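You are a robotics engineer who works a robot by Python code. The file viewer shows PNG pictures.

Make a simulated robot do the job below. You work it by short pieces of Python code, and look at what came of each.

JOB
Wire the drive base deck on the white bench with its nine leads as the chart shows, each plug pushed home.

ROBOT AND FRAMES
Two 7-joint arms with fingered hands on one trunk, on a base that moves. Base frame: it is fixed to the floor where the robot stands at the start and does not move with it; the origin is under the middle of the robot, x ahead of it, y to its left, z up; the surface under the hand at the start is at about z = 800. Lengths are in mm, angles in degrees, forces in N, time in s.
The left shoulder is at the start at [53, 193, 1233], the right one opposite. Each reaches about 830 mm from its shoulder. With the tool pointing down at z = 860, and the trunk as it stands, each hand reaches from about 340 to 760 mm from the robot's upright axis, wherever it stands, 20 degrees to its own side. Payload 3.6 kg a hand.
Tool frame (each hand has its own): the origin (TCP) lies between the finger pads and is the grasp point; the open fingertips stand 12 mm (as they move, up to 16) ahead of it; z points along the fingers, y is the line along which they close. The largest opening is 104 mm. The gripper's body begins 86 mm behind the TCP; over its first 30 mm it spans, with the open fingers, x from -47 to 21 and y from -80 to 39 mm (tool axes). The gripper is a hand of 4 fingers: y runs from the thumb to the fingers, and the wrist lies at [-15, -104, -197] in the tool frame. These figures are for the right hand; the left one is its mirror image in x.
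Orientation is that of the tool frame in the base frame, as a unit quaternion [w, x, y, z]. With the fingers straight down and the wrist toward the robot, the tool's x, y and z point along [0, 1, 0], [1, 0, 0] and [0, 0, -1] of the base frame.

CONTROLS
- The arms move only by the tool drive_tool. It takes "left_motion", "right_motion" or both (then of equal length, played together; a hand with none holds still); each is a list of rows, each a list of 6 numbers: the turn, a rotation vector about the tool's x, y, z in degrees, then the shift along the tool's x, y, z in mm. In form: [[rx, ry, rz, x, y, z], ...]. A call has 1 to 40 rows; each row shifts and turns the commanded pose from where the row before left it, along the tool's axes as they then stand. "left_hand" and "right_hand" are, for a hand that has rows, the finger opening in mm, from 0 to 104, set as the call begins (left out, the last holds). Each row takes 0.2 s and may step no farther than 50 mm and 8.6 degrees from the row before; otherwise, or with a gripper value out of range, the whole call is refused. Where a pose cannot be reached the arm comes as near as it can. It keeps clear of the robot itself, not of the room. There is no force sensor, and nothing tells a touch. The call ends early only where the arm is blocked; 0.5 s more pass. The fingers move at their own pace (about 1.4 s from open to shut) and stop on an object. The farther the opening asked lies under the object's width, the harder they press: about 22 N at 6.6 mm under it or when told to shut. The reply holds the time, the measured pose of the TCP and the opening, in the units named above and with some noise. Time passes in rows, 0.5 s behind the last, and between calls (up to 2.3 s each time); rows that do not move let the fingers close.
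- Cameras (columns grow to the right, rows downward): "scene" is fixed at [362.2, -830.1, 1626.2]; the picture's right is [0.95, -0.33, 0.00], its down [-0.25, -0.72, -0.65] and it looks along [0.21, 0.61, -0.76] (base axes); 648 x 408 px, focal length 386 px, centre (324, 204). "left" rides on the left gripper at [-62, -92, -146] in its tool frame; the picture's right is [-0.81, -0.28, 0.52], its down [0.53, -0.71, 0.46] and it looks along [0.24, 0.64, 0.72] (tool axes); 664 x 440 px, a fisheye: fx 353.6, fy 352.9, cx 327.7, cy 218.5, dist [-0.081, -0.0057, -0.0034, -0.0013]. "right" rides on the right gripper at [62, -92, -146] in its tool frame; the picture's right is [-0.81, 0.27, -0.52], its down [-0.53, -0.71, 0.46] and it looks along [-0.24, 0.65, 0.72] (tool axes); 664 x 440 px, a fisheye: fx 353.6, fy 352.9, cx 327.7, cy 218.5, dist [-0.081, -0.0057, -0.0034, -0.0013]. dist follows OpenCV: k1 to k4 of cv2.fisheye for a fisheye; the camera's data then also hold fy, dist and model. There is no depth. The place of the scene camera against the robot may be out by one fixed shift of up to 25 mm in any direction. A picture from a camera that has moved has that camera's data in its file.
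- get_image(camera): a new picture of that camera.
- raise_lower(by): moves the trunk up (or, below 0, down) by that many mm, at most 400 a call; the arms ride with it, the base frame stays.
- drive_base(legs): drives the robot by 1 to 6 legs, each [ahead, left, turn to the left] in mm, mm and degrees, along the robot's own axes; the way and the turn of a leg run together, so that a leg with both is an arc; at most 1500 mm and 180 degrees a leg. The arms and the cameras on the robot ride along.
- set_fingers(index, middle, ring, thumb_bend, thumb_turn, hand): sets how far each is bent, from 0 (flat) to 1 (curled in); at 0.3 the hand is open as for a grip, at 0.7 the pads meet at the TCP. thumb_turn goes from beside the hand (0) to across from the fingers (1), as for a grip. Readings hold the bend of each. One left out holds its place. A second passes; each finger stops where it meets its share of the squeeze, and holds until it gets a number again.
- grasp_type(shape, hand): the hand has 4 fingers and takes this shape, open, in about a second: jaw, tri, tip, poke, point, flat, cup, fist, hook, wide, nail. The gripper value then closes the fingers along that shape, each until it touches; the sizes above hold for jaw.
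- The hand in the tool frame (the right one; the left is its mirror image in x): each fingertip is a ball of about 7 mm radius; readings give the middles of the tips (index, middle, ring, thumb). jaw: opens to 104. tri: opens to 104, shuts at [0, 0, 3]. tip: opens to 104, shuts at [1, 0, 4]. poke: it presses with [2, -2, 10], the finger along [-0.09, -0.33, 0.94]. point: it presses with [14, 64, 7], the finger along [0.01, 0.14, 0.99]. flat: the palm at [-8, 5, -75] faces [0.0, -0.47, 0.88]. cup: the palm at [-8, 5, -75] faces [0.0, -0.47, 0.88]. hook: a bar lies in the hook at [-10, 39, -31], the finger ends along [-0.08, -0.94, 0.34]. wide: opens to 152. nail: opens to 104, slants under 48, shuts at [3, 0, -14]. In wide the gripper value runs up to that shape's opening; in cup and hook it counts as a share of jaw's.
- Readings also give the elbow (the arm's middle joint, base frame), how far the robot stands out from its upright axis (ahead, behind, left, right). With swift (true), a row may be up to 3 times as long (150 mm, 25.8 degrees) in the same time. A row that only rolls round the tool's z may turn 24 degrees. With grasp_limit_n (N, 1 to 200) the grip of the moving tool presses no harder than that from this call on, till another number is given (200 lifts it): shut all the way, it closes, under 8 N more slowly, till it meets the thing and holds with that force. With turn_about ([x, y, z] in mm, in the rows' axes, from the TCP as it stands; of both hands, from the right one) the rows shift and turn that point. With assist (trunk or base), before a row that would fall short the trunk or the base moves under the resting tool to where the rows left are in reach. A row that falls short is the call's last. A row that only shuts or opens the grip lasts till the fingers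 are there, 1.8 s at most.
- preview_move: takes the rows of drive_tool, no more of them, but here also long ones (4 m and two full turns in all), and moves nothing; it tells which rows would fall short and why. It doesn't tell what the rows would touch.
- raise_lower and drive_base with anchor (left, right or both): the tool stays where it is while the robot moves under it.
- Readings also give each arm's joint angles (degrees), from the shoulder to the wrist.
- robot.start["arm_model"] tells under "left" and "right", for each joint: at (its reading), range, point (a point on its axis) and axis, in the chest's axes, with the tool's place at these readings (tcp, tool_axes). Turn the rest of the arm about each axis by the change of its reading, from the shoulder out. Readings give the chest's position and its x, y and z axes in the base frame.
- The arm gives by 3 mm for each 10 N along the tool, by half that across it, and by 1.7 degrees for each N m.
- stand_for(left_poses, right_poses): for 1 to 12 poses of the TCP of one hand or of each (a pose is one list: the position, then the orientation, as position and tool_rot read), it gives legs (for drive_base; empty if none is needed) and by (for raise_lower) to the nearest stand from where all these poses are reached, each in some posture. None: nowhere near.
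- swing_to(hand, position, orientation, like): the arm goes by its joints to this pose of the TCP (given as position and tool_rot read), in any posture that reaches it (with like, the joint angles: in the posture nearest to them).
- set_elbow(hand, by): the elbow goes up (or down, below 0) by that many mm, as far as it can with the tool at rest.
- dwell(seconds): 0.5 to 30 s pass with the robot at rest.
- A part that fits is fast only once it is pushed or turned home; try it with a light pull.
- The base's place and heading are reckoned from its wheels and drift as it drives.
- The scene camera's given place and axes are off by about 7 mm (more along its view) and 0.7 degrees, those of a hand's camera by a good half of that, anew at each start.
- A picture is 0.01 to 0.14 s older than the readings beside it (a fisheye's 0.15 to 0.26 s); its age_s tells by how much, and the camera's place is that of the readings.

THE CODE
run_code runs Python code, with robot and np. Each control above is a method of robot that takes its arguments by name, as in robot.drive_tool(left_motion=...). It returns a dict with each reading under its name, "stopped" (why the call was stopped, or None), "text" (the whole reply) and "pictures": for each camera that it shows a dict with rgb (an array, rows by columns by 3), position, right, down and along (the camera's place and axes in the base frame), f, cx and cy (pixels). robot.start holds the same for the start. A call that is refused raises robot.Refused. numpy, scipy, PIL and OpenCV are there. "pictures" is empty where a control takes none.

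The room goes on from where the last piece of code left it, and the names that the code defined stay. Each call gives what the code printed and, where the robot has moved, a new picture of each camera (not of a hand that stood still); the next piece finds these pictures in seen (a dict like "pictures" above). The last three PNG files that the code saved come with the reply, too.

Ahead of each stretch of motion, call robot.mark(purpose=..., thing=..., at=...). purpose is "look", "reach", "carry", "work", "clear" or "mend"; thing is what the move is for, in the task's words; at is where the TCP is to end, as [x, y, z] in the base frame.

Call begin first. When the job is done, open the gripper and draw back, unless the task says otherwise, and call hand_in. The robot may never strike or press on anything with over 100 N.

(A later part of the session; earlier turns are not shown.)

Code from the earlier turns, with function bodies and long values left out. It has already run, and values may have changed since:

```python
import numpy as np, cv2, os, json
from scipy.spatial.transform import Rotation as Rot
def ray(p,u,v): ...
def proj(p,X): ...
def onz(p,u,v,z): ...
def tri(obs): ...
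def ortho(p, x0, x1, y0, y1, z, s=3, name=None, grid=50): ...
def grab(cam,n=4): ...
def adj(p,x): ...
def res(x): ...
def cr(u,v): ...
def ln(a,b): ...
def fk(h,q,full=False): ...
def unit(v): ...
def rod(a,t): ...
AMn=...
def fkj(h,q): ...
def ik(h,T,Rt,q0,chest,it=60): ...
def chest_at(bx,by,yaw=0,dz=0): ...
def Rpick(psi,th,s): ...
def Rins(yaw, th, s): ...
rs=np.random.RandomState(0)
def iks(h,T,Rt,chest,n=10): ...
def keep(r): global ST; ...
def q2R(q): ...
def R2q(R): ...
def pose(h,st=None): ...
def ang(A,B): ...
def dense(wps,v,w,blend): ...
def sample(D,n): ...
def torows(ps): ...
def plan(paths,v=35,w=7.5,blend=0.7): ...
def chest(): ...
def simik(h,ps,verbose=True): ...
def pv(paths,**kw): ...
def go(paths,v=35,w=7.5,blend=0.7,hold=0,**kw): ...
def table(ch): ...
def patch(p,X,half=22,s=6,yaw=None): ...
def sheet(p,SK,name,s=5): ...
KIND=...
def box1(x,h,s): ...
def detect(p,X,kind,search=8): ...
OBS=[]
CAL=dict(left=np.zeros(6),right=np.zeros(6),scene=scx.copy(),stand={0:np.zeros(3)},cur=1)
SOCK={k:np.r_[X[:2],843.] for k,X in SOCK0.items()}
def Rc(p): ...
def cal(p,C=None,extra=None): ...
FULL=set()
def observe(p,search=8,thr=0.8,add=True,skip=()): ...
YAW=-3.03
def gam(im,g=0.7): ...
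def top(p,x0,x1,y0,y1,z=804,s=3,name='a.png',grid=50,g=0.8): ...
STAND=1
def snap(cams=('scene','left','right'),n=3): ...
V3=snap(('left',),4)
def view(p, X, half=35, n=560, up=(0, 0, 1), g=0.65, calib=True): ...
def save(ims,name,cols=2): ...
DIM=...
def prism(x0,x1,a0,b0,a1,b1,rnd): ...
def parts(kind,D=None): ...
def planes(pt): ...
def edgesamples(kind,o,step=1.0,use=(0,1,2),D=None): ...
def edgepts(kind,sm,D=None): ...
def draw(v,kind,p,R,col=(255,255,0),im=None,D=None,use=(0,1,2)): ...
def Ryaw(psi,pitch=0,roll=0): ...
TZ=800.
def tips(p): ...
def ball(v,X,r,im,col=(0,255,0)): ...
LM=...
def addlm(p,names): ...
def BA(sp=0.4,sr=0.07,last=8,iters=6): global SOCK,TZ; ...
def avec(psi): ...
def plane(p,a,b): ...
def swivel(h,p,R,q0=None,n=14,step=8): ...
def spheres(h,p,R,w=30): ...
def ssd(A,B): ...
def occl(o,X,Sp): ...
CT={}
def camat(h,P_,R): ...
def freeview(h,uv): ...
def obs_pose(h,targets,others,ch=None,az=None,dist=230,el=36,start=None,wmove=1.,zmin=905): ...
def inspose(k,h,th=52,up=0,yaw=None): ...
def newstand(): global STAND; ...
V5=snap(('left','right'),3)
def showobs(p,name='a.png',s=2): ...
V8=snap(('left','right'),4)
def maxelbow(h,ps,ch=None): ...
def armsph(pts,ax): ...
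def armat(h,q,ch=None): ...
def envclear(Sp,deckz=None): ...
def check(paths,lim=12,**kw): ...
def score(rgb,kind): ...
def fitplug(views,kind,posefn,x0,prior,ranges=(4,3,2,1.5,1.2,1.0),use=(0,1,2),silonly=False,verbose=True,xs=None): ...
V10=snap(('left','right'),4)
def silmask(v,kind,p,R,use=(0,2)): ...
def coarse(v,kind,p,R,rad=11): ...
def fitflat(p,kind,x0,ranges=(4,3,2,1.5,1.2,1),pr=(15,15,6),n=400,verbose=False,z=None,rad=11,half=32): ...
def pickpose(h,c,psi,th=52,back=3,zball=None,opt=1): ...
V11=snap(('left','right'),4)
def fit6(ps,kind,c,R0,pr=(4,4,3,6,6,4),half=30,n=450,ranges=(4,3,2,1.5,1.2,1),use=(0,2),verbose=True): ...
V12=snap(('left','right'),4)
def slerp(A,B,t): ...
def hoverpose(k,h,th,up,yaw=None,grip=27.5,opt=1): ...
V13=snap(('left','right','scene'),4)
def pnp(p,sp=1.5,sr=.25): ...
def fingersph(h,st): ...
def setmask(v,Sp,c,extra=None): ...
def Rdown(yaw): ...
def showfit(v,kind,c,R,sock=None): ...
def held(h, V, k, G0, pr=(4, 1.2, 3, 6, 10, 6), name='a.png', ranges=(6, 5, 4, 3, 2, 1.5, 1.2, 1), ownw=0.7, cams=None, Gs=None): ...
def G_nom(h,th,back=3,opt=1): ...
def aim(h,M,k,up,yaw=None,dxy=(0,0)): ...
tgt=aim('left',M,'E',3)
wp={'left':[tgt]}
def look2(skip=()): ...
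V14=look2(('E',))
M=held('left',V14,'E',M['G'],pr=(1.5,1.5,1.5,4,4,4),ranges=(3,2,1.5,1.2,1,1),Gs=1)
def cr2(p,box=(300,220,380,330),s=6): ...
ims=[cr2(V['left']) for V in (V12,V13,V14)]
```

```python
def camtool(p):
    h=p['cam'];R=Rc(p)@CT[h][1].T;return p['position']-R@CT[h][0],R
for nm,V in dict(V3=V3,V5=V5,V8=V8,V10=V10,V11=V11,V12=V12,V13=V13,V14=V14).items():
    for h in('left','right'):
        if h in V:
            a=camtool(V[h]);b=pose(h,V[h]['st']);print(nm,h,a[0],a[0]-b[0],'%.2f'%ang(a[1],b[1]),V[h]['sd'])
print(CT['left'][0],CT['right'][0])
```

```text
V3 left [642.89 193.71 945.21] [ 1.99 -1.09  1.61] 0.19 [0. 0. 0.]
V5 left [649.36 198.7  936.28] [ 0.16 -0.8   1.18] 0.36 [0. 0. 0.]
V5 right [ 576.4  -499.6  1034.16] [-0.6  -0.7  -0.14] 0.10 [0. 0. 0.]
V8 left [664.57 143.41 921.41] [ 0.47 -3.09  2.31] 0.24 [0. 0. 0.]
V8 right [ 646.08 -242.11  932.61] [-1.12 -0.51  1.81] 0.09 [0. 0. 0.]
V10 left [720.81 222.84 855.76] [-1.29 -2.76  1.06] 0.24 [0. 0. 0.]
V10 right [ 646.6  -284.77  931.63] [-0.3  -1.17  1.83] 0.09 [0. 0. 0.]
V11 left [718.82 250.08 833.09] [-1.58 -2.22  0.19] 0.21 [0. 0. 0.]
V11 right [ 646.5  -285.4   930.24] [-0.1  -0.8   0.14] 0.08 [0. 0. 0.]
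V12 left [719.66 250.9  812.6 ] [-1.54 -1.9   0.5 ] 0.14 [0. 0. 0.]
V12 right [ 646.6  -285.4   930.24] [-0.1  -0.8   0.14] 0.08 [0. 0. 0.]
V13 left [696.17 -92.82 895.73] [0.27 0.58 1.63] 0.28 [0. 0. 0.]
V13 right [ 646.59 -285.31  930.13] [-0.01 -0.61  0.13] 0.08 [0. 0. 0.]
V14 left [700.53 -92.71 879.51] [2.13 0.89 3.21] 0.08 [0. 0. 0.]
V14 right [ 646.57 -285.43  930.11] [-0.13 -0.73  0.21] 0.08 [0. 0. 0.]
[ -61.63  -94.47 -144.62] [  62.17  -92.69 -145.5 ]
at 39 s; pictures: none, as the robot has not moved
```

```python
import copy
CTn={h:(np.array([62. if h=='right' else -62.,-92,-146]),CT[h][1]) for h in CT}
def usereading(p,w=1.):
    if p['cam']=='scene': return
    h=p['cam'];p.setdefault('raw',{k:p[k] for k in('position','right','down','along')})
    P_,R=pose(h,p['st']);M_=R@CTn[h][1];new=dict(position=P_+R@CTn[h][0],right=M_[:,0],down=M_[:,1],along=M_[:,2])
    for k in new: p[k]=w*new[k]+(1-w)*p['raw'][k]
bak=(copy.deepcopy(CAL),copy.deepcopy(SOCK),copy.deepcopy(LM),TZ)
for V in (V14,):
    for c in V: OBS.append(V[c])
import io,contextlib
for w in (0,.5,1):
    for p in OBS: usereading(p,w)
    b=io.StringIO()
    with contextlib.redirect_stdout(b): BA(sp=.8,sr=.12,last=20)
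    E=np.array([p['ex'] for p in OBS if 'ex' in p]);print('w',w,'rms ex',np.sqrt((E**2).mean(0)));print('\n'.join(b.getvalue().split('\n')[:4]))
print(b.getvalue())
```

```text
w 0 rms ex [0.05 0.06 0.07 0.33 0.69 0.6 ]
left [-0.    0.19 -0.04 -2.94  5.07 -3.41] sd [0.08 0.09 0.09 0.75 0.87 0.81]
right [ 0.17 -0.2   0.21  1.13  1.73  6.61] sd [0.07 0.08 0.08 1.01 0.99 0.88]
scene [ -0.22  -0.48   0.14  -8.82   8.38 -27.31] sd [0.09 0.1  0.11 2.29 2.48 2.4 ]
{0: array([-1.41,  3.45, -0.14]), 1: array([-2.19,  3.21, -0.1 ]), 2: array([0.45, 3.11, 0.03]), 3: array([0.32, 4.37, 0.16])} z 839.79 +-0.94  TZ 801.98 +-1.02 E [697.95 -96.21 839.79] [1.12 0.77]
w 0.5 rms ex [0.05 0.05 0.08 0.24 0.75 0.43]
left [-0.04  0.19  0.01 -2.98  5.   -3.25] sd [0.08 0.09 0.09 0.75 0.87 0.81]
right [ 0.17 -0.21  0.24  1.99  1.96  6.79] sd [0.07 0.08 0.08 1.01 0.99 0.88]
scene [ -0.22  -0.47   0.1   -8.9    6.61 -25.9 ] sd [0.09 0.1  0.11 2.29 2.48 2.4 ]
{0: array([-2.09,  4.11, -0.15]), 1: array([-1.54,  3.13, -0.13]), 2: array([0.35, 3.05, 0.01]), 3: array([-0.08,  4.12,  0.12])} z 839.10 +-0.94  TZ 801.31 +-1.02 E [699.15 -96.25 839.1 ] [1.12 0.77]
w 1 rms ex [0.07 0.06 0.09 0.35 0.86 0.54]
left [-0.08  0.18  0.05 -3.03  4.93 -3.1 ] sd [0.08 0.09 0.09 0.75 0.87 0.82]
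right [ 0.16 -0.22  0.27  2.86  2.21  6.97] sd [0.07 0.08 0.08 1.01 0.99 0.88]
scene [ -0.22  -0.47   0.07  -8.99   4.82 -24.49] sd [0.09 0.1  0.11 2.29 2.49 2.4 ]
{0: array([-2.77,  4.77, -0.16]), 1: array([-0.9 ,  3.05, -0.17]), 2: array([ 0.24,  3.  , -0.01]), 3: array([-0.47,  3.87,  0.09])} z 838.41 +-0.94  TZ 800.63 +-1.02 E [700.36 -96.29 838.41] [1.12 0.77]
left [-0.08  0.18  0.05 -3.03  4.93 -3.1 ] sd [0.08 0.09 0.09 0.75 0.87 0.82]
right [ 0.16 -0.22  0.27  2.86  2.21  6.97] sd [0.07 0.08 0.08 1.01 0.99 0.88]
scene [ -0.22  -0.47   0.07  -8.99   4.82 -24.49] sd [0.09 0.1  0.11 2.29 2.49 2.4 ]
{0: array([-2.77,  4.77, -0.16]), 1: array([-0.9 ,  3.05, -0.17]), 2: array([ 0.24,  3.  , -0.01]), 3: array([-0.47,  3.87,  0.09])} z 838.41 +-0.94  TZ 800.63 +-1.02 E [700.36 -96.29 838.41] [1.12 0.77]
0 left n=18+2 rms 0.04 0.15 [-0.01  0.12 -0.1  -0.39  0.71 -0.72]
1 right n=17+1 rms 0.05 0.31 [ 0.    0.04  0.04  0.36 -0.66 -0.07]
2 scene n=18+13 rms 0.04 0.14 None
3 left n=14+2 rms 0.06 0.16 [ 0.01  0.03  0.08 -0.46  0.7  -1.12]
4 right n=13+4 rms 0.08 0.11 [-0.03 -0.11  0.18 -0.16  0.44  0.04]
5 left n=0+6 rms 0.00 0.27 [-0.09  0.09 -0.19  0.61 -1.11 -0.06]
6 right n=11+0 rms 0.06 0.00 [-0.   -0.03 -0.01 -0.14 -1.06 -0.15]
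7 left n=0+4 rms 0.00 0.20 [ 0.08 -0.06  0.09 -0.07  0.82  0.13]
8 right n=9+0 rms 0.12 0.00 [ 0.11  0.12 -0.11  0.21  0.27  0.07]
9 right n=13+0 rms 0.09 0.00 [-0.17  0.01 -0.01 -0.05  0.64 -0.88]
10 left n=1+2 rms 0.01 0.08 [ 0.02 -0.03  0.02  0.05 -0.6   0.37]
11 right n=14+0 rms 0.08 0.00 [ 0.08  0.02 -0.12 -0.26 -1.87  0.33]
12 left n=0+1 rms 0.00 0.04 [ 0.01 -0.02  0.01  0.1   0.17  0.27]
13 left n=9+0 rms 0.06 0.00 [ 0.06 -0.02  0.04 -0.55 -0.84  0.05]
14 right n=10+0 rms 0.05 0.00 [0.02 0.01 0.02 0.   0.91 0.02]
15 left n=9+0 rms 0.05 0.00 [-0.11 -0.03  0.07  0.76  0.5   1.2 ]
16 right n=9+0 rms 0.06 0.00 [ 0.01 -0.01  0.04  0.    0.98  0.54]
at 39 s; pictures: none, as the robot has not moved
```

```python
def quiet(f,*a,**k):
    b=io.StringIO()
    with contextlib.redirect_stdout(b): r_=f(*a,**k)
    return b.getvalue()
for p in OBS: usereading(p,.5)
print(quiet(BA,sp=.7,sr=.1,last=1))
CT=CTn
def snap(cams=('scene','left','right'),n=3):
    V={c:grab(c,n) for c in cams}
    for c in V: V[c]['st']=dict(ST); V[c]['stand']=STAND; usereading(V[c],.5)
    return V
def fingersph(h,st,PR=None):
    P_,R=PR or pose(h,st);f=np.array(st[h+'_fingertips']);ix,th=f[0],f[3]
    L=np.array([np.r_[th+[0,-2,0],8],np.r_[th+[0,-7,-7],9],np.r_[th+[0,-13,-14],10.5],np.r_[th+[0,-20,-26],11],np.r_[th+[0,-28,-45],15],np.r_[th+[0,-33,-65],18],np.r_[ix+[0,2,0],7],np.r_[ix+[0,10,-6],8]])
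    return np.c_[P_+L[:,:3]@R.T,L[:,3]]
def held(h,V,k,G0,pr=(4,2,3,6,10,6),name='a.png',ranges=(5,4,3,2,1.5,1.2,1),ownw=.8,cams=None,co=True,half=36):
    kind=KIND[k];o='right' if h=='left' else 'left';st=V[h]['st'];P_,R=pose(h,st);cams=cams or (h,o)
    Q={c:pnp(V[c]) for c in set(cams)|{h}}
    Rv=Rc(Q[h])@Rot.from_rotvec(np.radians(CAL[h][:3])).as_matrix().T;Pv=Q[h]['position']-Rv@CAL[h][3:];Rv=Rv@CT[h][1].T;Pv=Pv-Rv@CT[h][0]
    c0=Pv+Rv@G0[0];R0=Rv@G0[1];Sp=fingersph(h,st,(Pv,Rv));vs=[]
    for c in cams:
        v=view(Q[c],c0+R0[:,0]*8,half,640,calib=False);setmask(v,Sp,c0);v['use']=(0,2) if c==h else (0,1,2);v['wt']=ownw if c==h else 1;vs.append(v)
    pf=lambda x,i:(c0+R0@x[:3],R0@Ryaw(*x[3:]),None)
    xs=np.zeros(6)
    if co and o in cams:
        v=vs[cams.index(o)];u=coarse(v,kind,c0,R0,6);d=ray(v,*u);xs[:3]=R0.T@(v['position']+d*np.linalg.norm(c0-v['position'])-c0)
    x=fitplug(vs,kind,pf,np.zeros(6),pr,ranges=ranges,xs=xs);c,Rp,_=pf(x,0)
    save([showfit(v,kind,c,Rp,SOCK[k]) for v in vs],name,len(vs))
    tip=c+Rp[:,0]*(DIM[kind]['L']/2+DIM[kind]['l']);G=(Rv.T@(c-Pv),Rv.T@Rp);a=Rp[:,0]
    print('tip-socket',tip-SOCK[k],'lean x,y deg',np.degrees(a[:2]),'yaw %.1f'%((np.degrees(np.arctan2(Rp[1,1],Rp[0,1]))-YAW+90)%180-90),'| G',G[0],'axis',G[1][:,0],'vis-kin',Pv-P_)
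    return dict(G=G,c=c,R=Rp,tip=tip,vs=vs,off=Pv-P_)
M13=held('left',V13,'E',G_nom('left',56,5),name='b.png')
M=held('left',V14,'E',M13['G'],pr=(1.5,1.5,1.5,3,3,3),co=False)
```

```text
left [-0.05  0.18  0.01 -2.94  5.03 -3.28] sd [0.07 0.08 0.08 0.68 0.79 0.74]
right [ 0.17 -0.22  0.24  1.95  2.    6.81] sd [0.06 0.07 0.07 0.92 0.9  0.8 ]
scene [ -0.22  -0.47   0.11  -8.88   6.69 -26.05] sd [0.09 0.1  0.1  2.17 2.28 2.3 ]
{0: array([-2.11,  4.09, -0.15]), 1: array([-1.48,  3.16, -0.12]), 2: array([0.3 , 3.07, 0.01]), 3: array([-0.09,  4.09,  0.12])} z 839.11 +-0.85  TZ 801.29 +-0.92 E [699.09 -96.24 839.11] [1.02 0.7 ]
16 right n=9+0 rms 0.06 0.00 [ 0.01 -0.03  0.05  0.08  1.02  0.79]

right 10 pnp [ 0.   -0.    0.02  0.03  1.    0.38] rms 0.05
left 9 pnp [ 0.04 -0.05  0.03 -0.51 -0.96  0.06] rms 0.04
x [ 1.99 -0.39  0.62 -0.26  0.15  7.06] 
sd [0.14 0.11 0.11 0.31 0.39 0.75] inl [32, 140] med res 0.39
tip-socket [-4.55  1.12 21.21] lean x,y deg [-0.38  2.14] yaw -7.2 | G [3.39 0.41 9.14] axis [ 0.56 -0.    0.83] vis-kin [-1.47 -0.64  0.26]
right 9 pnp [-0.02 -0.02  0.05  0.11  1.15  0.91] rms 0.06
left 9 pnp [-0.08 -0.02  0.05  0.1   0.37  0.36] rms 0.04
x [-0.89 -0.54  0.1   0.01 -1.   -3.09] 
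sd [0.14 0.11 0.12 0.33 0.41 0.74] inl [34, 134] med res 0.32
tip-socket [-0.83 -0.21  5.53] lean x,y deg [-0.43 -1.76] yaw 2.6 | G [ 2.86 -0.13  8.42] axis [ 0.55 -0.01  0.84] vis-kin [0.04 0.37 1.38]
at 39 s; pictures: b.png, a.png
```

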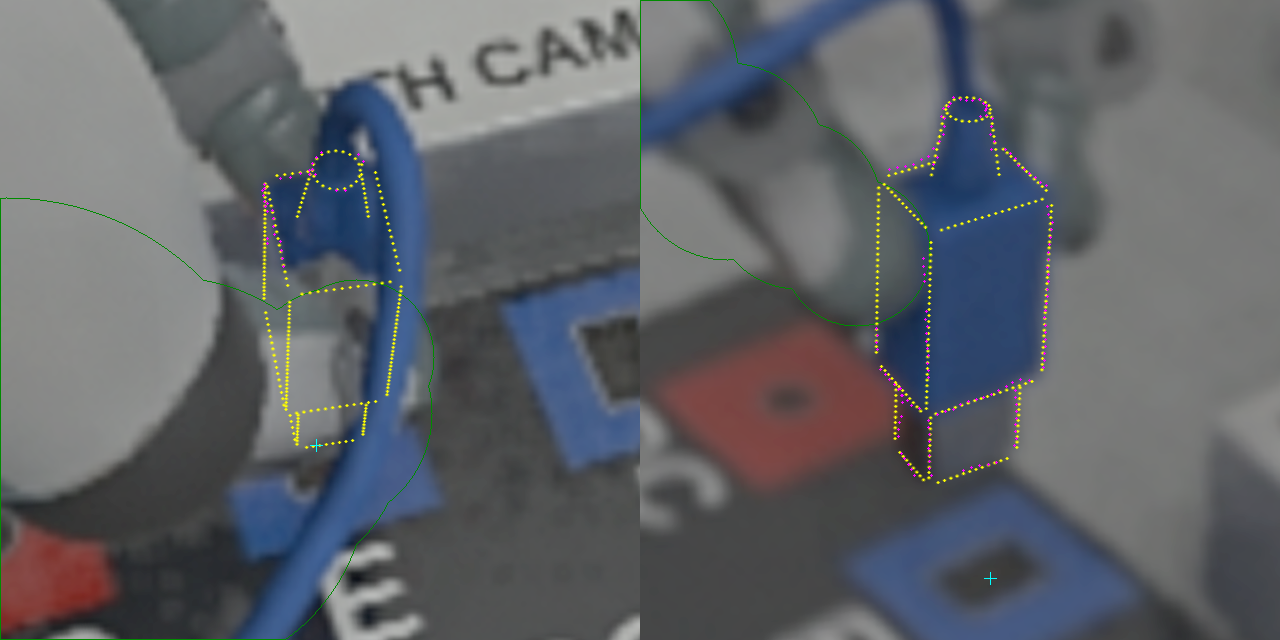

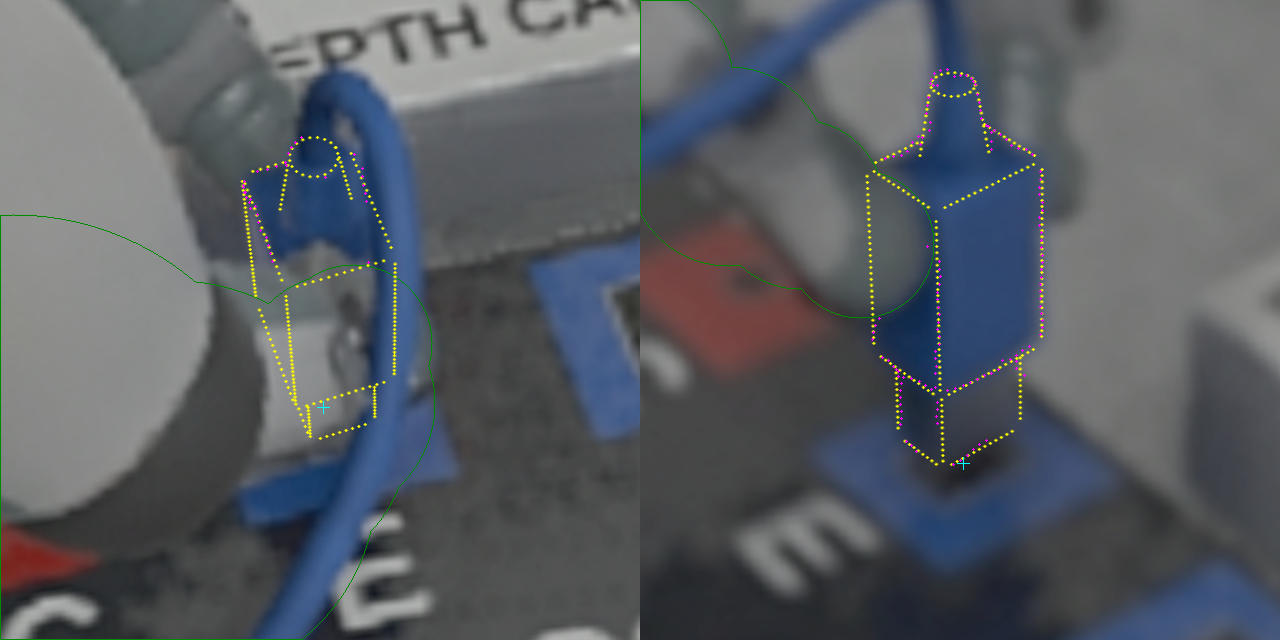

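```python
p0,R0=pose('left');Rz=rod([0,0,1],np.radians(-1.5))@R0
robot.mark(purpose='work',thing='blue LAN plug into COMPUTER E',at=(p0+[.6,0,-17]).tolist())
wp={'left':[(p0+[.6,-.1,-2],Rz),(p0+[.6,-.1,-12.4],Rz)]}
r=go(wp,v=2.5,w=2,hold=1);print(ST['left_fingertips'])
```

```text
left at [699.8 -95.3 866.9] err [ 0.8 -1.6  3. ] 0.34 deg w 11.7 q [  38.   -3.   27.   99. -147.   87.  172.] elbow [346.0, -102.6, 937.3]
[[-1.1, 12.7, 2.9], [8.4, -1.2, -59.1], [25.2, -3.9, -65.7], [-0.1, -10.8, 1.4]]
at 41 s; pictures: scene, left
```

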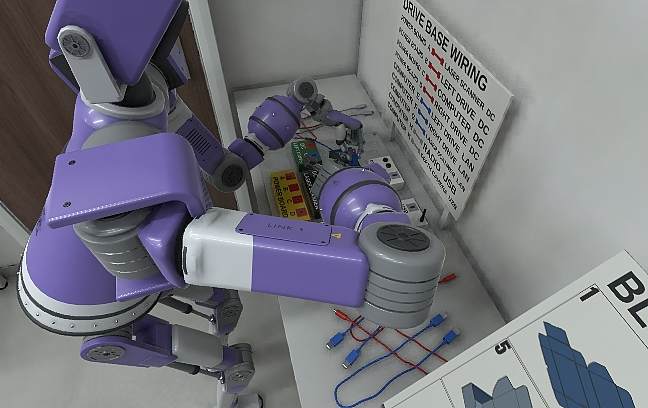

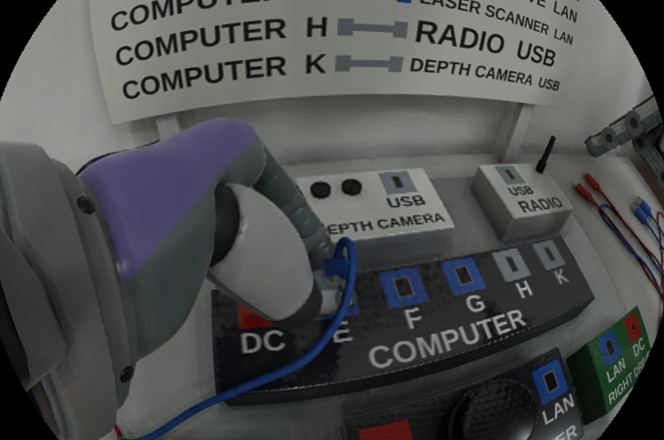

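```python
V15=look2(('E',));M15=held('left',V15,'E',M['G'],pr=(2,2,2,5,5,5),co=False)
save([view(cal(V15['right'],extra=V15['right']['pnp']),SOCK['E']+[0,0,22],50,800,calib=False)],'b.png',1)
```

```text
right 10 pnp [-0.03 -0.01  0.03 -0.03  1.27  0.64] rms 0.05
left 9 pnp [ 0.08 -0.03  0.06  0.05  0.77 -0.67] rms 0.04
x [-0.12  0.24  0.18  1.51  4.04 -2.11] 
sd [0.14 0.12 0.12 0.46 0.41 1.27] inl [39, 84] med res 0.29
tip-socket [ 0.88  0.92 -6.24] lean x,y deg [1.39 2.3 ] yaw 3.4 | G [2.64 0.1  8.43] axis [0.6  0.02 0.8 ] vis-kin [-0.64  1.64 -1.12]
at 41 s; pictures: a.png, b.png
```

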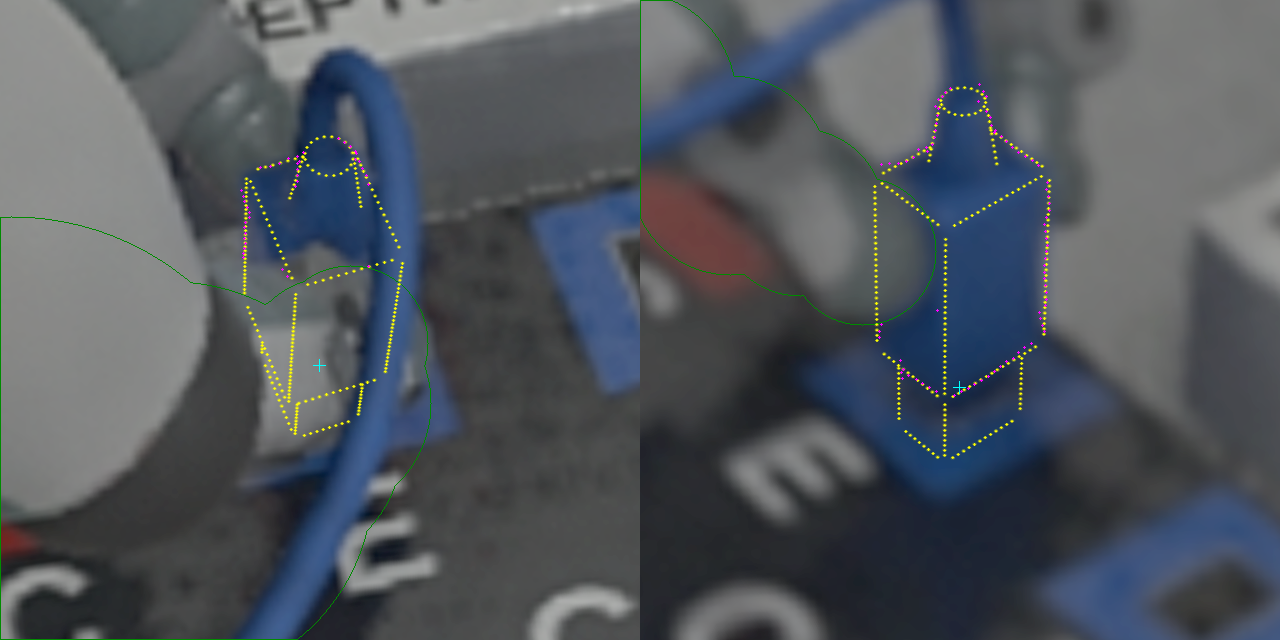

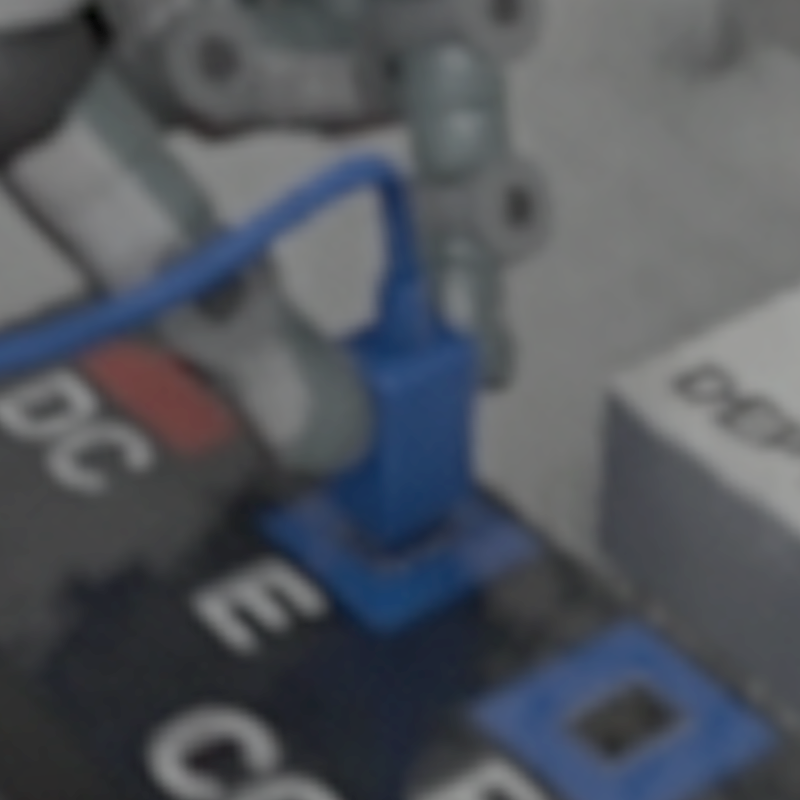

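```python
p0,R0=pose('left')
r=go({'left':[(p0+[0,0,-9.5],R0)]},v=2.5,w=2,hold=2);print(ST['left_fingertips'])
```

```text
left at [698.8 -94.4 859.4] err [-1.   0.9  2. ] 0.18 deg w 11.7 q [  38.   -2.   26.   98. -146.   85.  173.] elbow [342.5, -98.4, 935.3]
[[-1.1, 12.7, 2.9], [8.4, -1.2, -59.1], [25.2, -3.9, -65.7], [-0.1, -10.8, 1.4]]
at 42 s; pictures: scene, left
```

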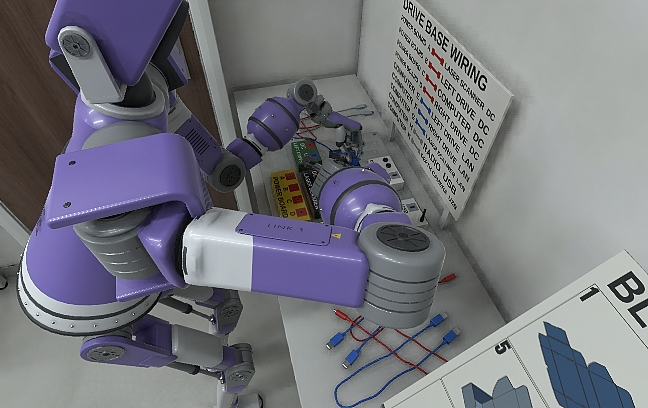

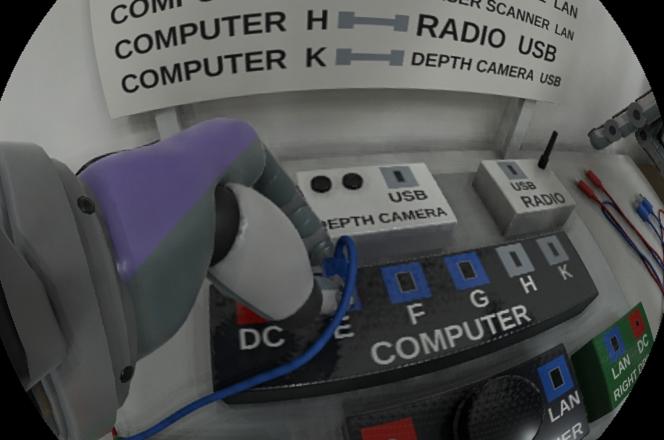

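```python
V16=look2(('E',));M16=held('left',V16,'E',M['G'],pr=(2,2,2,3,3,3),co=False)
save([view(cal(V16['right'],extra=V16['right']['pnp']),SOCK['E']+[0,0,22],50,800,calib=False)],'b.png',1)
```

```text
right 10 pnp [-0.06  0.03 -0.04  0.03  1.4   0.46] rms 0.05
left 9 pnp [ 0.04 -0.09 -0.01 -0.04  0.3   0.11] rms 0.05
x [-0.69 -0.12  0.03 -0.54  1.74  3.21] 
sd [0.16 0.12 0.1  0.34 0.33 0.95] inl [35, 83] med res 0.31
tip-socket [ -0.2    0.26 -11.95] lean x,y deg [-0.52  0.04] yaw -1.9 | G [ 2.46 -0.25  7.86] axis [ 0.57 -0.01  0.82] vis-kin [0.42 0.88 0.12]
at 42 s; pictures: a.png, b.png
```

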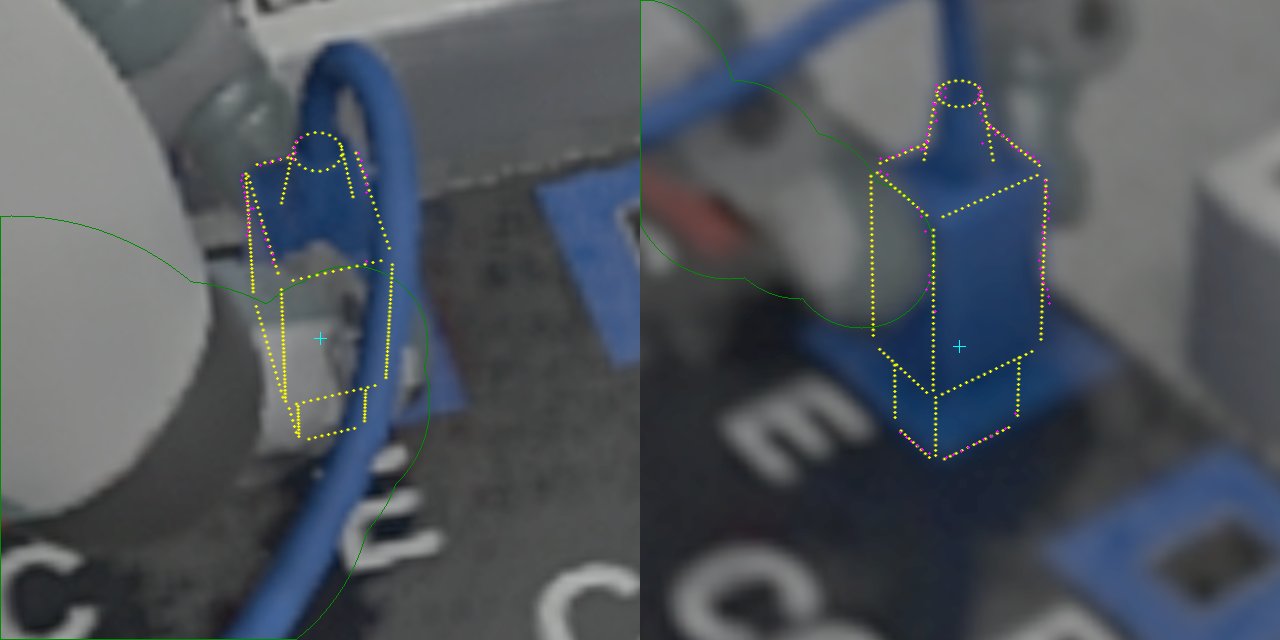

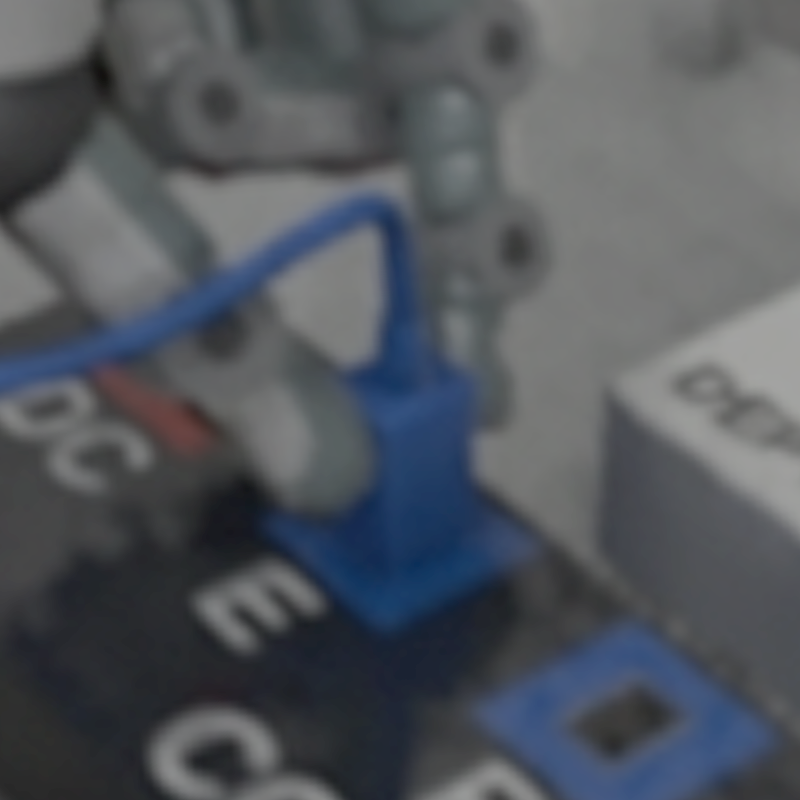

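```python
p0,R0=pose('left')
r=go({'left':[(p0+[0,0,6.2],R0)]},v=3,w=2,hold=2);print(ST['left_fingertips'])
V17=look2(('E',));M17=held('left',V17,'E',M16['G'],pr=(2,2,2,3,3,3),co=False)
def toolvis(M): return M['c']-M['R']@M['G'][1].T@M['G'][0]
print([toolvis(m) for m in (M,M15,M16,M17)])
save([view(cal(V['right'],extra=V['right']['pnp']),SOCK['E']+[0,0,18],35,600,calib=False) for V in (V16,V17)],'b.png',2)
```

```text
left at [699.4 -93.5 860.1] err [ 0.6  0.9 -5.5] 0.44 deg w 11.6 q [  38.   -2.   26.   99. -147.   86.  173.] elbow [341.9, -98.8, 935.0]
[[-1.2, 13.0, 3.9], [8.4, -1.2, -59.1], [25.2, -3.9, -65.7], [0.4, -10.2, 2.4]]
right 10 pnp [-0.02  0.01 -0.04  0.17  1.21  0.31] rms 0.05
left 9 pnp [ 0.07 -0.06  0.05 -0.31 -0.57  0.24] rms 0.05
x [ 1.65  0.84 -0.49  1.11  1.33 -0.58] 
sd [0.17 0.12 0.1  0.31 0.33 0.98] inl [46, 78] med res 0.34
tip-socket [  0.42   0.96 -12.52] lean x,y deg [0.36 1.36] yaw -1.3 | G [3.73 0.63 9.  ] axis [0.59 0.01 0.81] vis-kin [-0.75 -0.31  0.51]
[array([698.44, -93.23, 877.68]), array([699.16, -93.66, 865.78]), array([699.22, -93.52, 859.52]), array([698.65, -93.81, 860.61])]
at 44 s; pictures: scene, a.png, b.png
```

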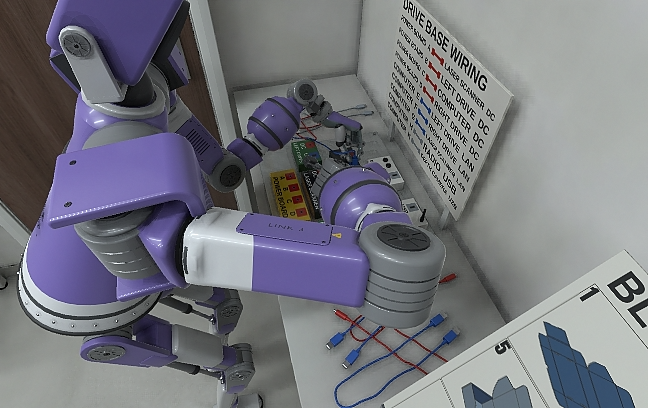

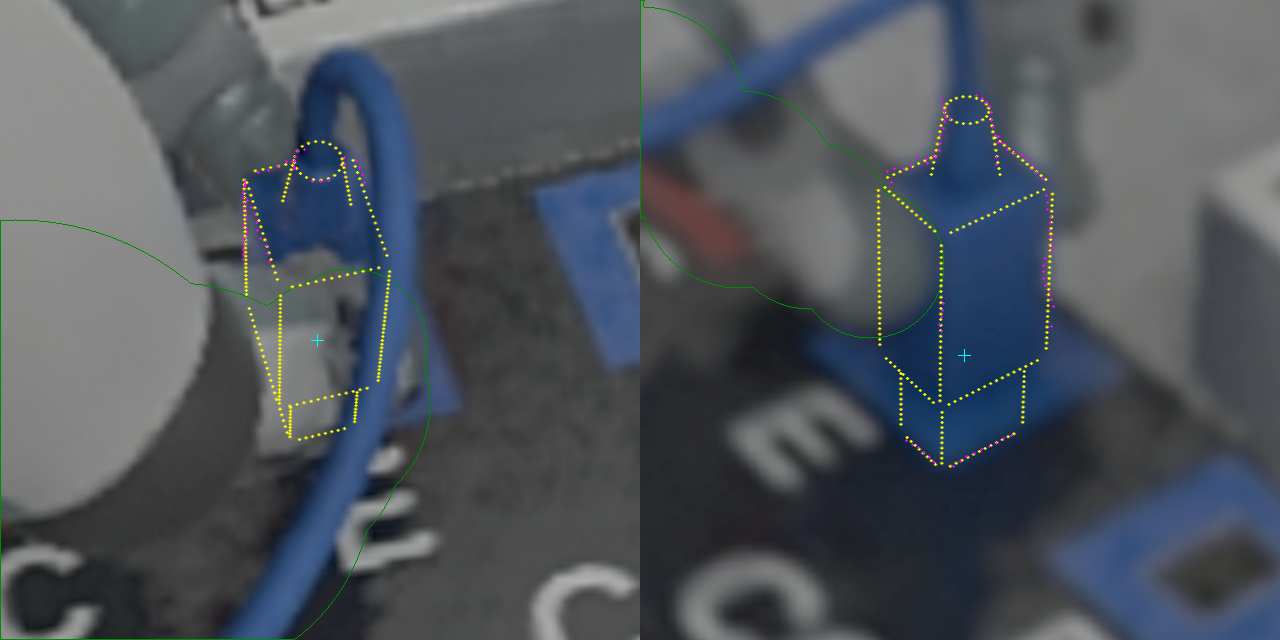

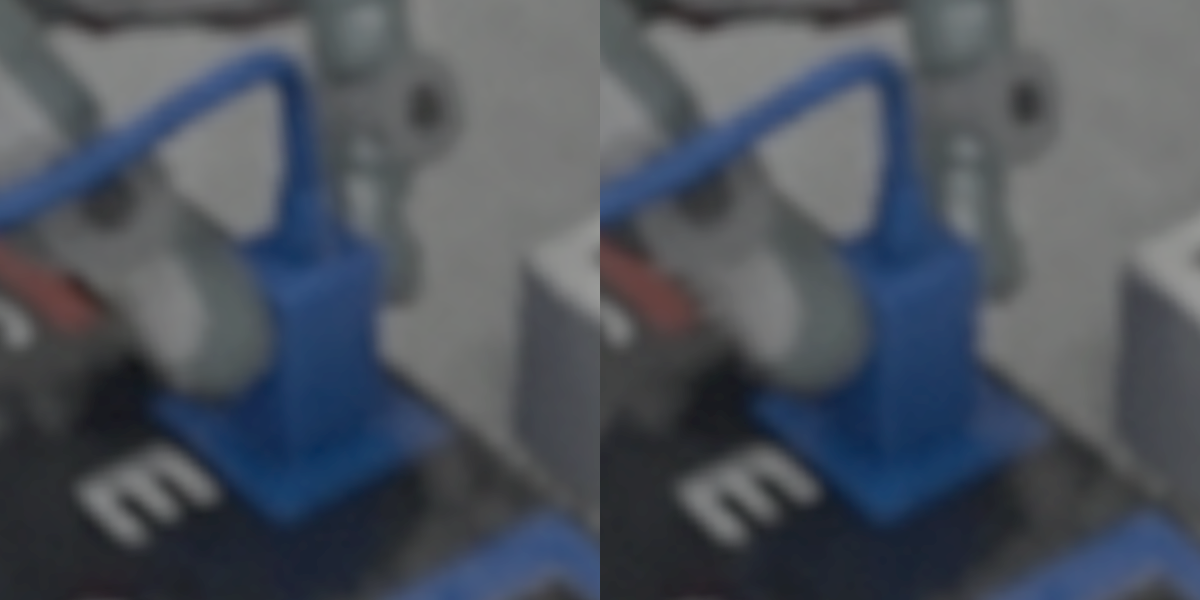

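```python
FULL.add('E')
V17.update(snap(('scene',),4))
top(V17['right'],420,900,0,420,804,2.4,'a.png')
top(V17['scene'],420,900,0,420,804,2.4,'b.png')
```

```text
at 44 s; pictures: a.png, b.png
```

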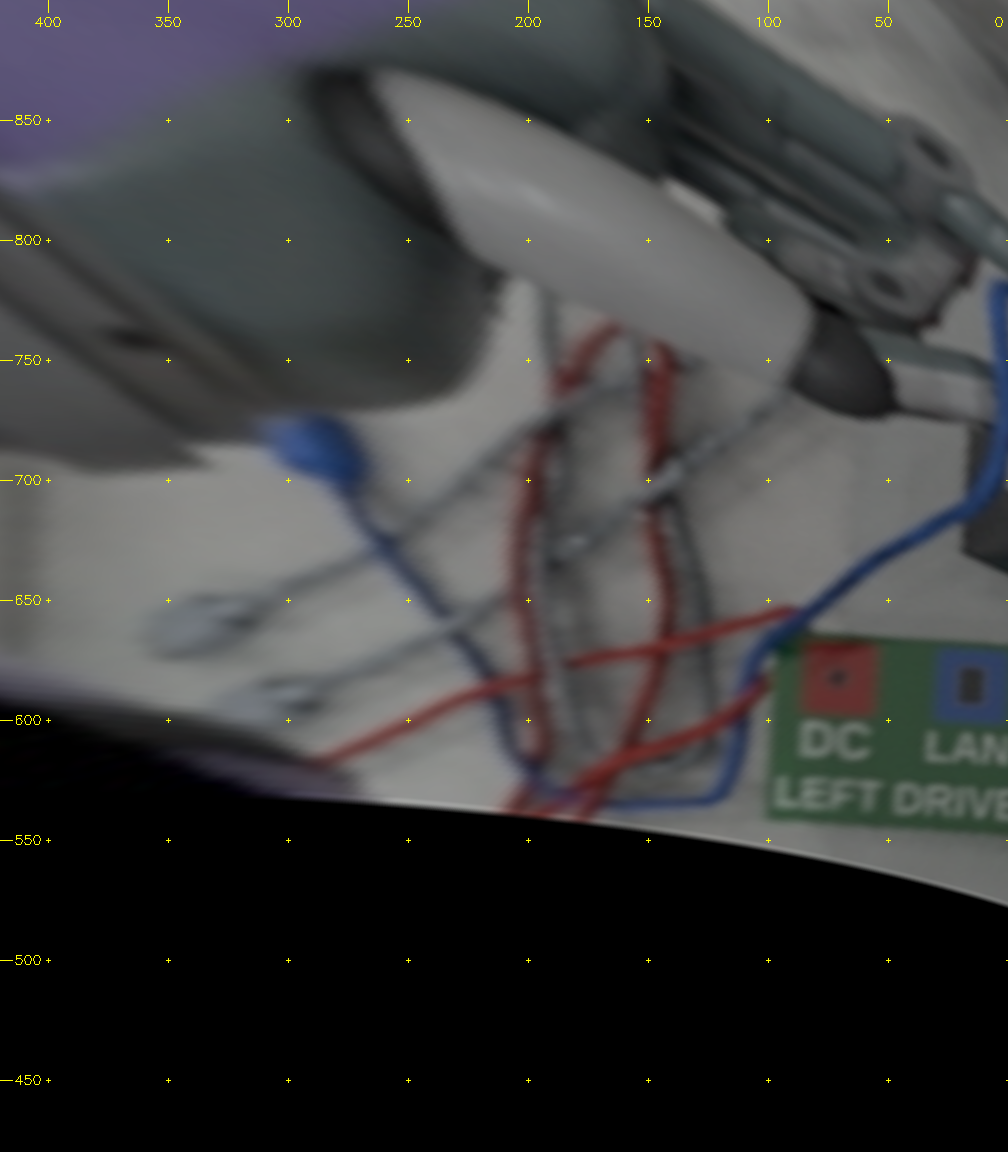

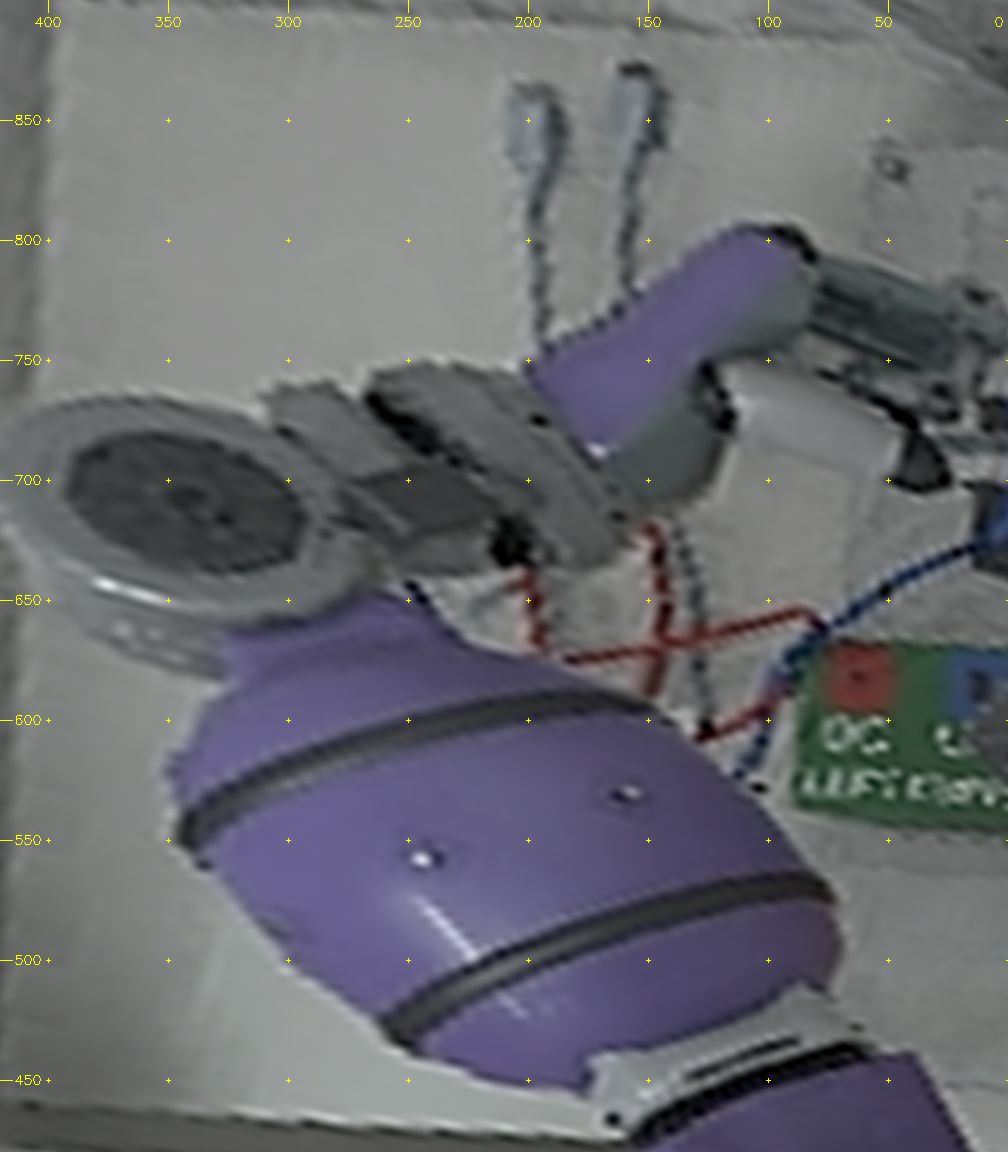

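```python
def sols(h,p,R,ch=None,n=30,show=True):
    ch=ch or chest();out=[];rng=AMn[h]['rng']
    for i in range(n):
        q0=np.array([rs.uniform(-10,110),rs.uniform(0,80),rs.uniform(-120,70),rs.uniform(50,120),rs.uniform(-150,150),rs.choice([-1,1])*rs.uniform(30,100),rs.uniform(-150,150)])
        q,e,pts=ik(h,p,R,q0,ch,50)
        if e<1:
            cl=envclear(armat(h,q,ch));out.append((np.min(np.minimum(q-rng[:,0],rng[:,1]-q)),q,pts[3],min(cl.values())))
    out.sort(key=lambda o:(o[1][5]>0,o[2][2]))
    if show:
        for o in out[::max(1,len(out)//10)]: print('  m %.0f'%o[0],o[1].round(),'elbow',o[2].round(),'clear',o[3])
    return out
pk2=pickpose('left',[718,288,0],28,th=44,opt=2,zball=809)
print('pick l2');o=sols('left',*pk2)
hv2=hoverpose('LDLAN','left',44,10,opt=2);print('ins l2');o=sols('left',*hv2)
Rr=np.r_[spheres('right',*pose('right'),104),armat('right',ST['right_joint angles'])]
for x in o[::3]: print(x[2].round(),round(ssd(np.r_[spheres('left',*hv2,12),armat('left',x[1])],Rr)))
print(envclear(spheres('left',*pk2,20)),envclear(spheres('left',*hv2,12)))
```

```text
pick l2
  m 41 [ 44.  18.  19.  64. -39. -60. 122.] elbow [370.   2. 966.] clear 26
  m 43 [ 42.  25.   8.  64. -31. -64. 129.] elbow [359.  31. 974.] clear 35
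  m 37 [ 42.  30.  -2.  64. -24. -67. 135.] elbow [354.  55. 985.] clear 46
  m 27 [ 44.  39. -17.  64. -13. -70. 145.] elbow [ 352.   87. 1008.] clear 61
  m 15 [ 51.  48. -40.  64.  -0. -71. 157.] elbow [ 361.  118. 1045.] clear 80
  m 12 [ 54.  50. -47.  64.   4. -71. 160.] elbow [ 365.  124. 1056.] clear 86
  m 3 [  92.   -2.  119.   64. -161.   -5.  140.] elbow [ 523.  -87. 1108.] clear 78
  m 2 [ 104.   47. -145.   64.   45.  -56. -164.] elbow [ 456.  113. 1173.] clear 111
  m 25 [ 45.  16.  22.  64. 139.  59. -59.] elbow [373.  -6. 965.] clear 24
  m 10 [ 42.  29.   1.  64. 154.  67. -46.] elbow [355.  50. 982.] clear 43
  m 6 [ 42.  32.  -4.  64. 158.  68. -43.] elbow [353.  61. 989.] clear 48
  m 5 [ 42.  33.  -6.  64. 159.  68. -42.] elbow [353.  64. 991.] clear 49
  m 2 [ 43.  35. -10.  64. 162.  69. -39.] elbow [352.  73. 997.] clear 54
  m 4 [  73.   56.  -85.   64. -160.   68.   -5.] elbow [ 393.  139. 1106.] clear 99
  m 5 [ 103.   48. -142.   64. -137.   57.   15.] elbow [ 452.  116. 1170.] clear 111
ins l2
  m 17 [ 15.  -6.  -7. 125. -44. -74. -21.] elbow [ 224. -137.  918.] clear 73
  m 9 [ 14. -14.  -2. 125. -46. -68. -27.] elbow [ 222. -179.  926.] clear 76
  m 5 [ 14. -18.   1. 125. -46. -65. -30.] elbow [ 222. -197.  931.] clear 78
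  m 3 [ 14. -20.   2. 125. -47. -63. -32.] elbow [ 223. -207.  934.] clear 79
  m 19 [ 26.  27. -30. 125. -29. -96.   9.] elbow [278.  25. 946.] clear 74
  m 11 [  39.   40.  -48.  125.  -18. -104.   25.] elbow [326.  81. 992.] clear 87
  m 9 [  48.   45.  -59.  125.  -12. -106.   34.] elbow [ 352.  100. 1020.] clear 99
  m 13 [ 107.   42. -129.  125.   21. -102.   81.] elbow [ 481.   87. 1188.] clear 155
  m 5 [ 17.   4. -12. 125. 139.  81. 167.] elbow [232. -89. 916.] clear 71
  m 2 [ 15. -21.   2. 125. 133.  62. 147.] elbow [ 223. -212.  936.] clear 79
  m 5 [  29.   30.  -34.  124.  153.   99. -167.] elbow [290.  41. 956.] clear 76
[ 224. -137.  918.] 70
[ 222. -189.  928.] 70
[ 223. -207.  934.] 70
[323.  78. 988.] 70
[ 352.  100. 1020.] 70
[ 511.   46. 1236.] 70
[ 223. -212.  936.] 70
[326.  81. 991.] 70
{'left': 95, 'door': 197, 'back': 178, 'chart': 175, 'poster': 807, 'bench': -2, 'deck': 71} {'left': 430, 'door': 386, 'back': 246, 'chart': 203, 'poster': 530, 'bench': 66, 'deck': 22}
at 44 s; pictures: none, as the robot has not moved
```

```python
def jointpath(h,q0,q1,n=20,w=30):
    cp,C=chest();o='right' if h=='left' else 'left';Ro=np.r_[spheres(o,*pose(o),ST[o+'_gripper_width']),armat(o,ST[o+'_joint angles'])];A=[];T=[];B=[]
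    for t in np.linspace(0,1,n):
        q=np.array(q0)*(1-t)+np.array(q1)*t;p,R,_,_=fkj(h,q);p=C@p+cp;A.append(np.r_[spheres(h,p,C@R,w),armat(h,q)]);T.append(p)
    print('joint path clear',envclear(np.vstack(A)),'other',round(min(ssd(a,Ro) for a in A)));print(np.array(T)[::3].round().tolist());return np.array(T)
p0,R0=pose('left');up=(p0-30*R0[:,2]+[-25,45,75],R0)
hvp=(pk2[0]-75*avec(28)+[0,0,55],pk2[1])
q_up=simik('left',plan({'left':[(p0-30*R0[:,2],R0),up]})[1]['left'])[-1][0]
q_h,e,_=ik('left',*hvp,[40,20,10,80,-35,-62,122],chest());print(q_h,e)
jointpath('left',q_up,q_h);
```

```text
left max err 0.0 q end [  51.   -2.   41.  108. -151.  111.  170.] elbow [402. -97. 964.] wrist [ 565.   90. 1113.]
[ 28.33  19.    17.42  95.65 -30.07 -77.29 116.74] 0.001923451615477965
joint path clear {'left': 115, 'door': 152, 'back': 94, 'chart': 50, 'poster': 541, 'bench': 53, 'deck': 44} other 118
[[674.0, -31.0, 960.0], [749.0, -19.0, 1025.0], [782.0, 12.0, 1107.0], [779.0, 80.0, 1160.0], [761.0, 171.0, 1144.0], [731.0, 245.0, 1050.0], [675.0, 261.0, 912.0]]
at 44 s; pictures: none, as the robot has not moved
```

```python
CMD={}
p0,R0=pose('left')
Rup=rod([0,0,1],np.radians(12))@rod([1,0,0],np.radians(-5))@R0
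up=(p0-30*R0[:,2]+[0,55,60],Rup)
robot.mark(purpose='clear',thing='blue LAN plug in COMPUTER E',at=up[0].tolist())
r=keep(robot.drive_tool(left_motion=[[0]*6],left_hand=30));print(ST['t'],ST['left_gripper_width'],ST['left_fingertips'])
wp={'left':[(p0-30*R0[:,2],R0),up]}
if check(wp,v=22): r=go(wp,v=22)
```

```text
45.2 34.2 [[0.0, 21.5, 3.6], [8.7, -3.7, -48.1], [24.4, -7.4, -56.4], [-0.4, -26.4, 2.8]]
left max err 0.0 q end [  54.   -9.   49.  107. -159.  103.  170.] elbow [ 413. -131.  973.] wrist [ 565.   87. 1087.]
  clear {'left': 274, 'door': 228, 'back': 146, 'chart': 102, 'poster': 511, 'bench': 50, 'deck': 6} q6 max 103 worst elbow y 198
rows 8 between arms 82
left at [696.1 -20.4 942.5] err [-2.71  0.95 -2.21] 0.36 deg w 30.0 q [  51.   -8.   46.  107. -156.  102.  173.] elbow [401.7, -123.6, 967.1]
at 47 s; pictures: scene, left
```

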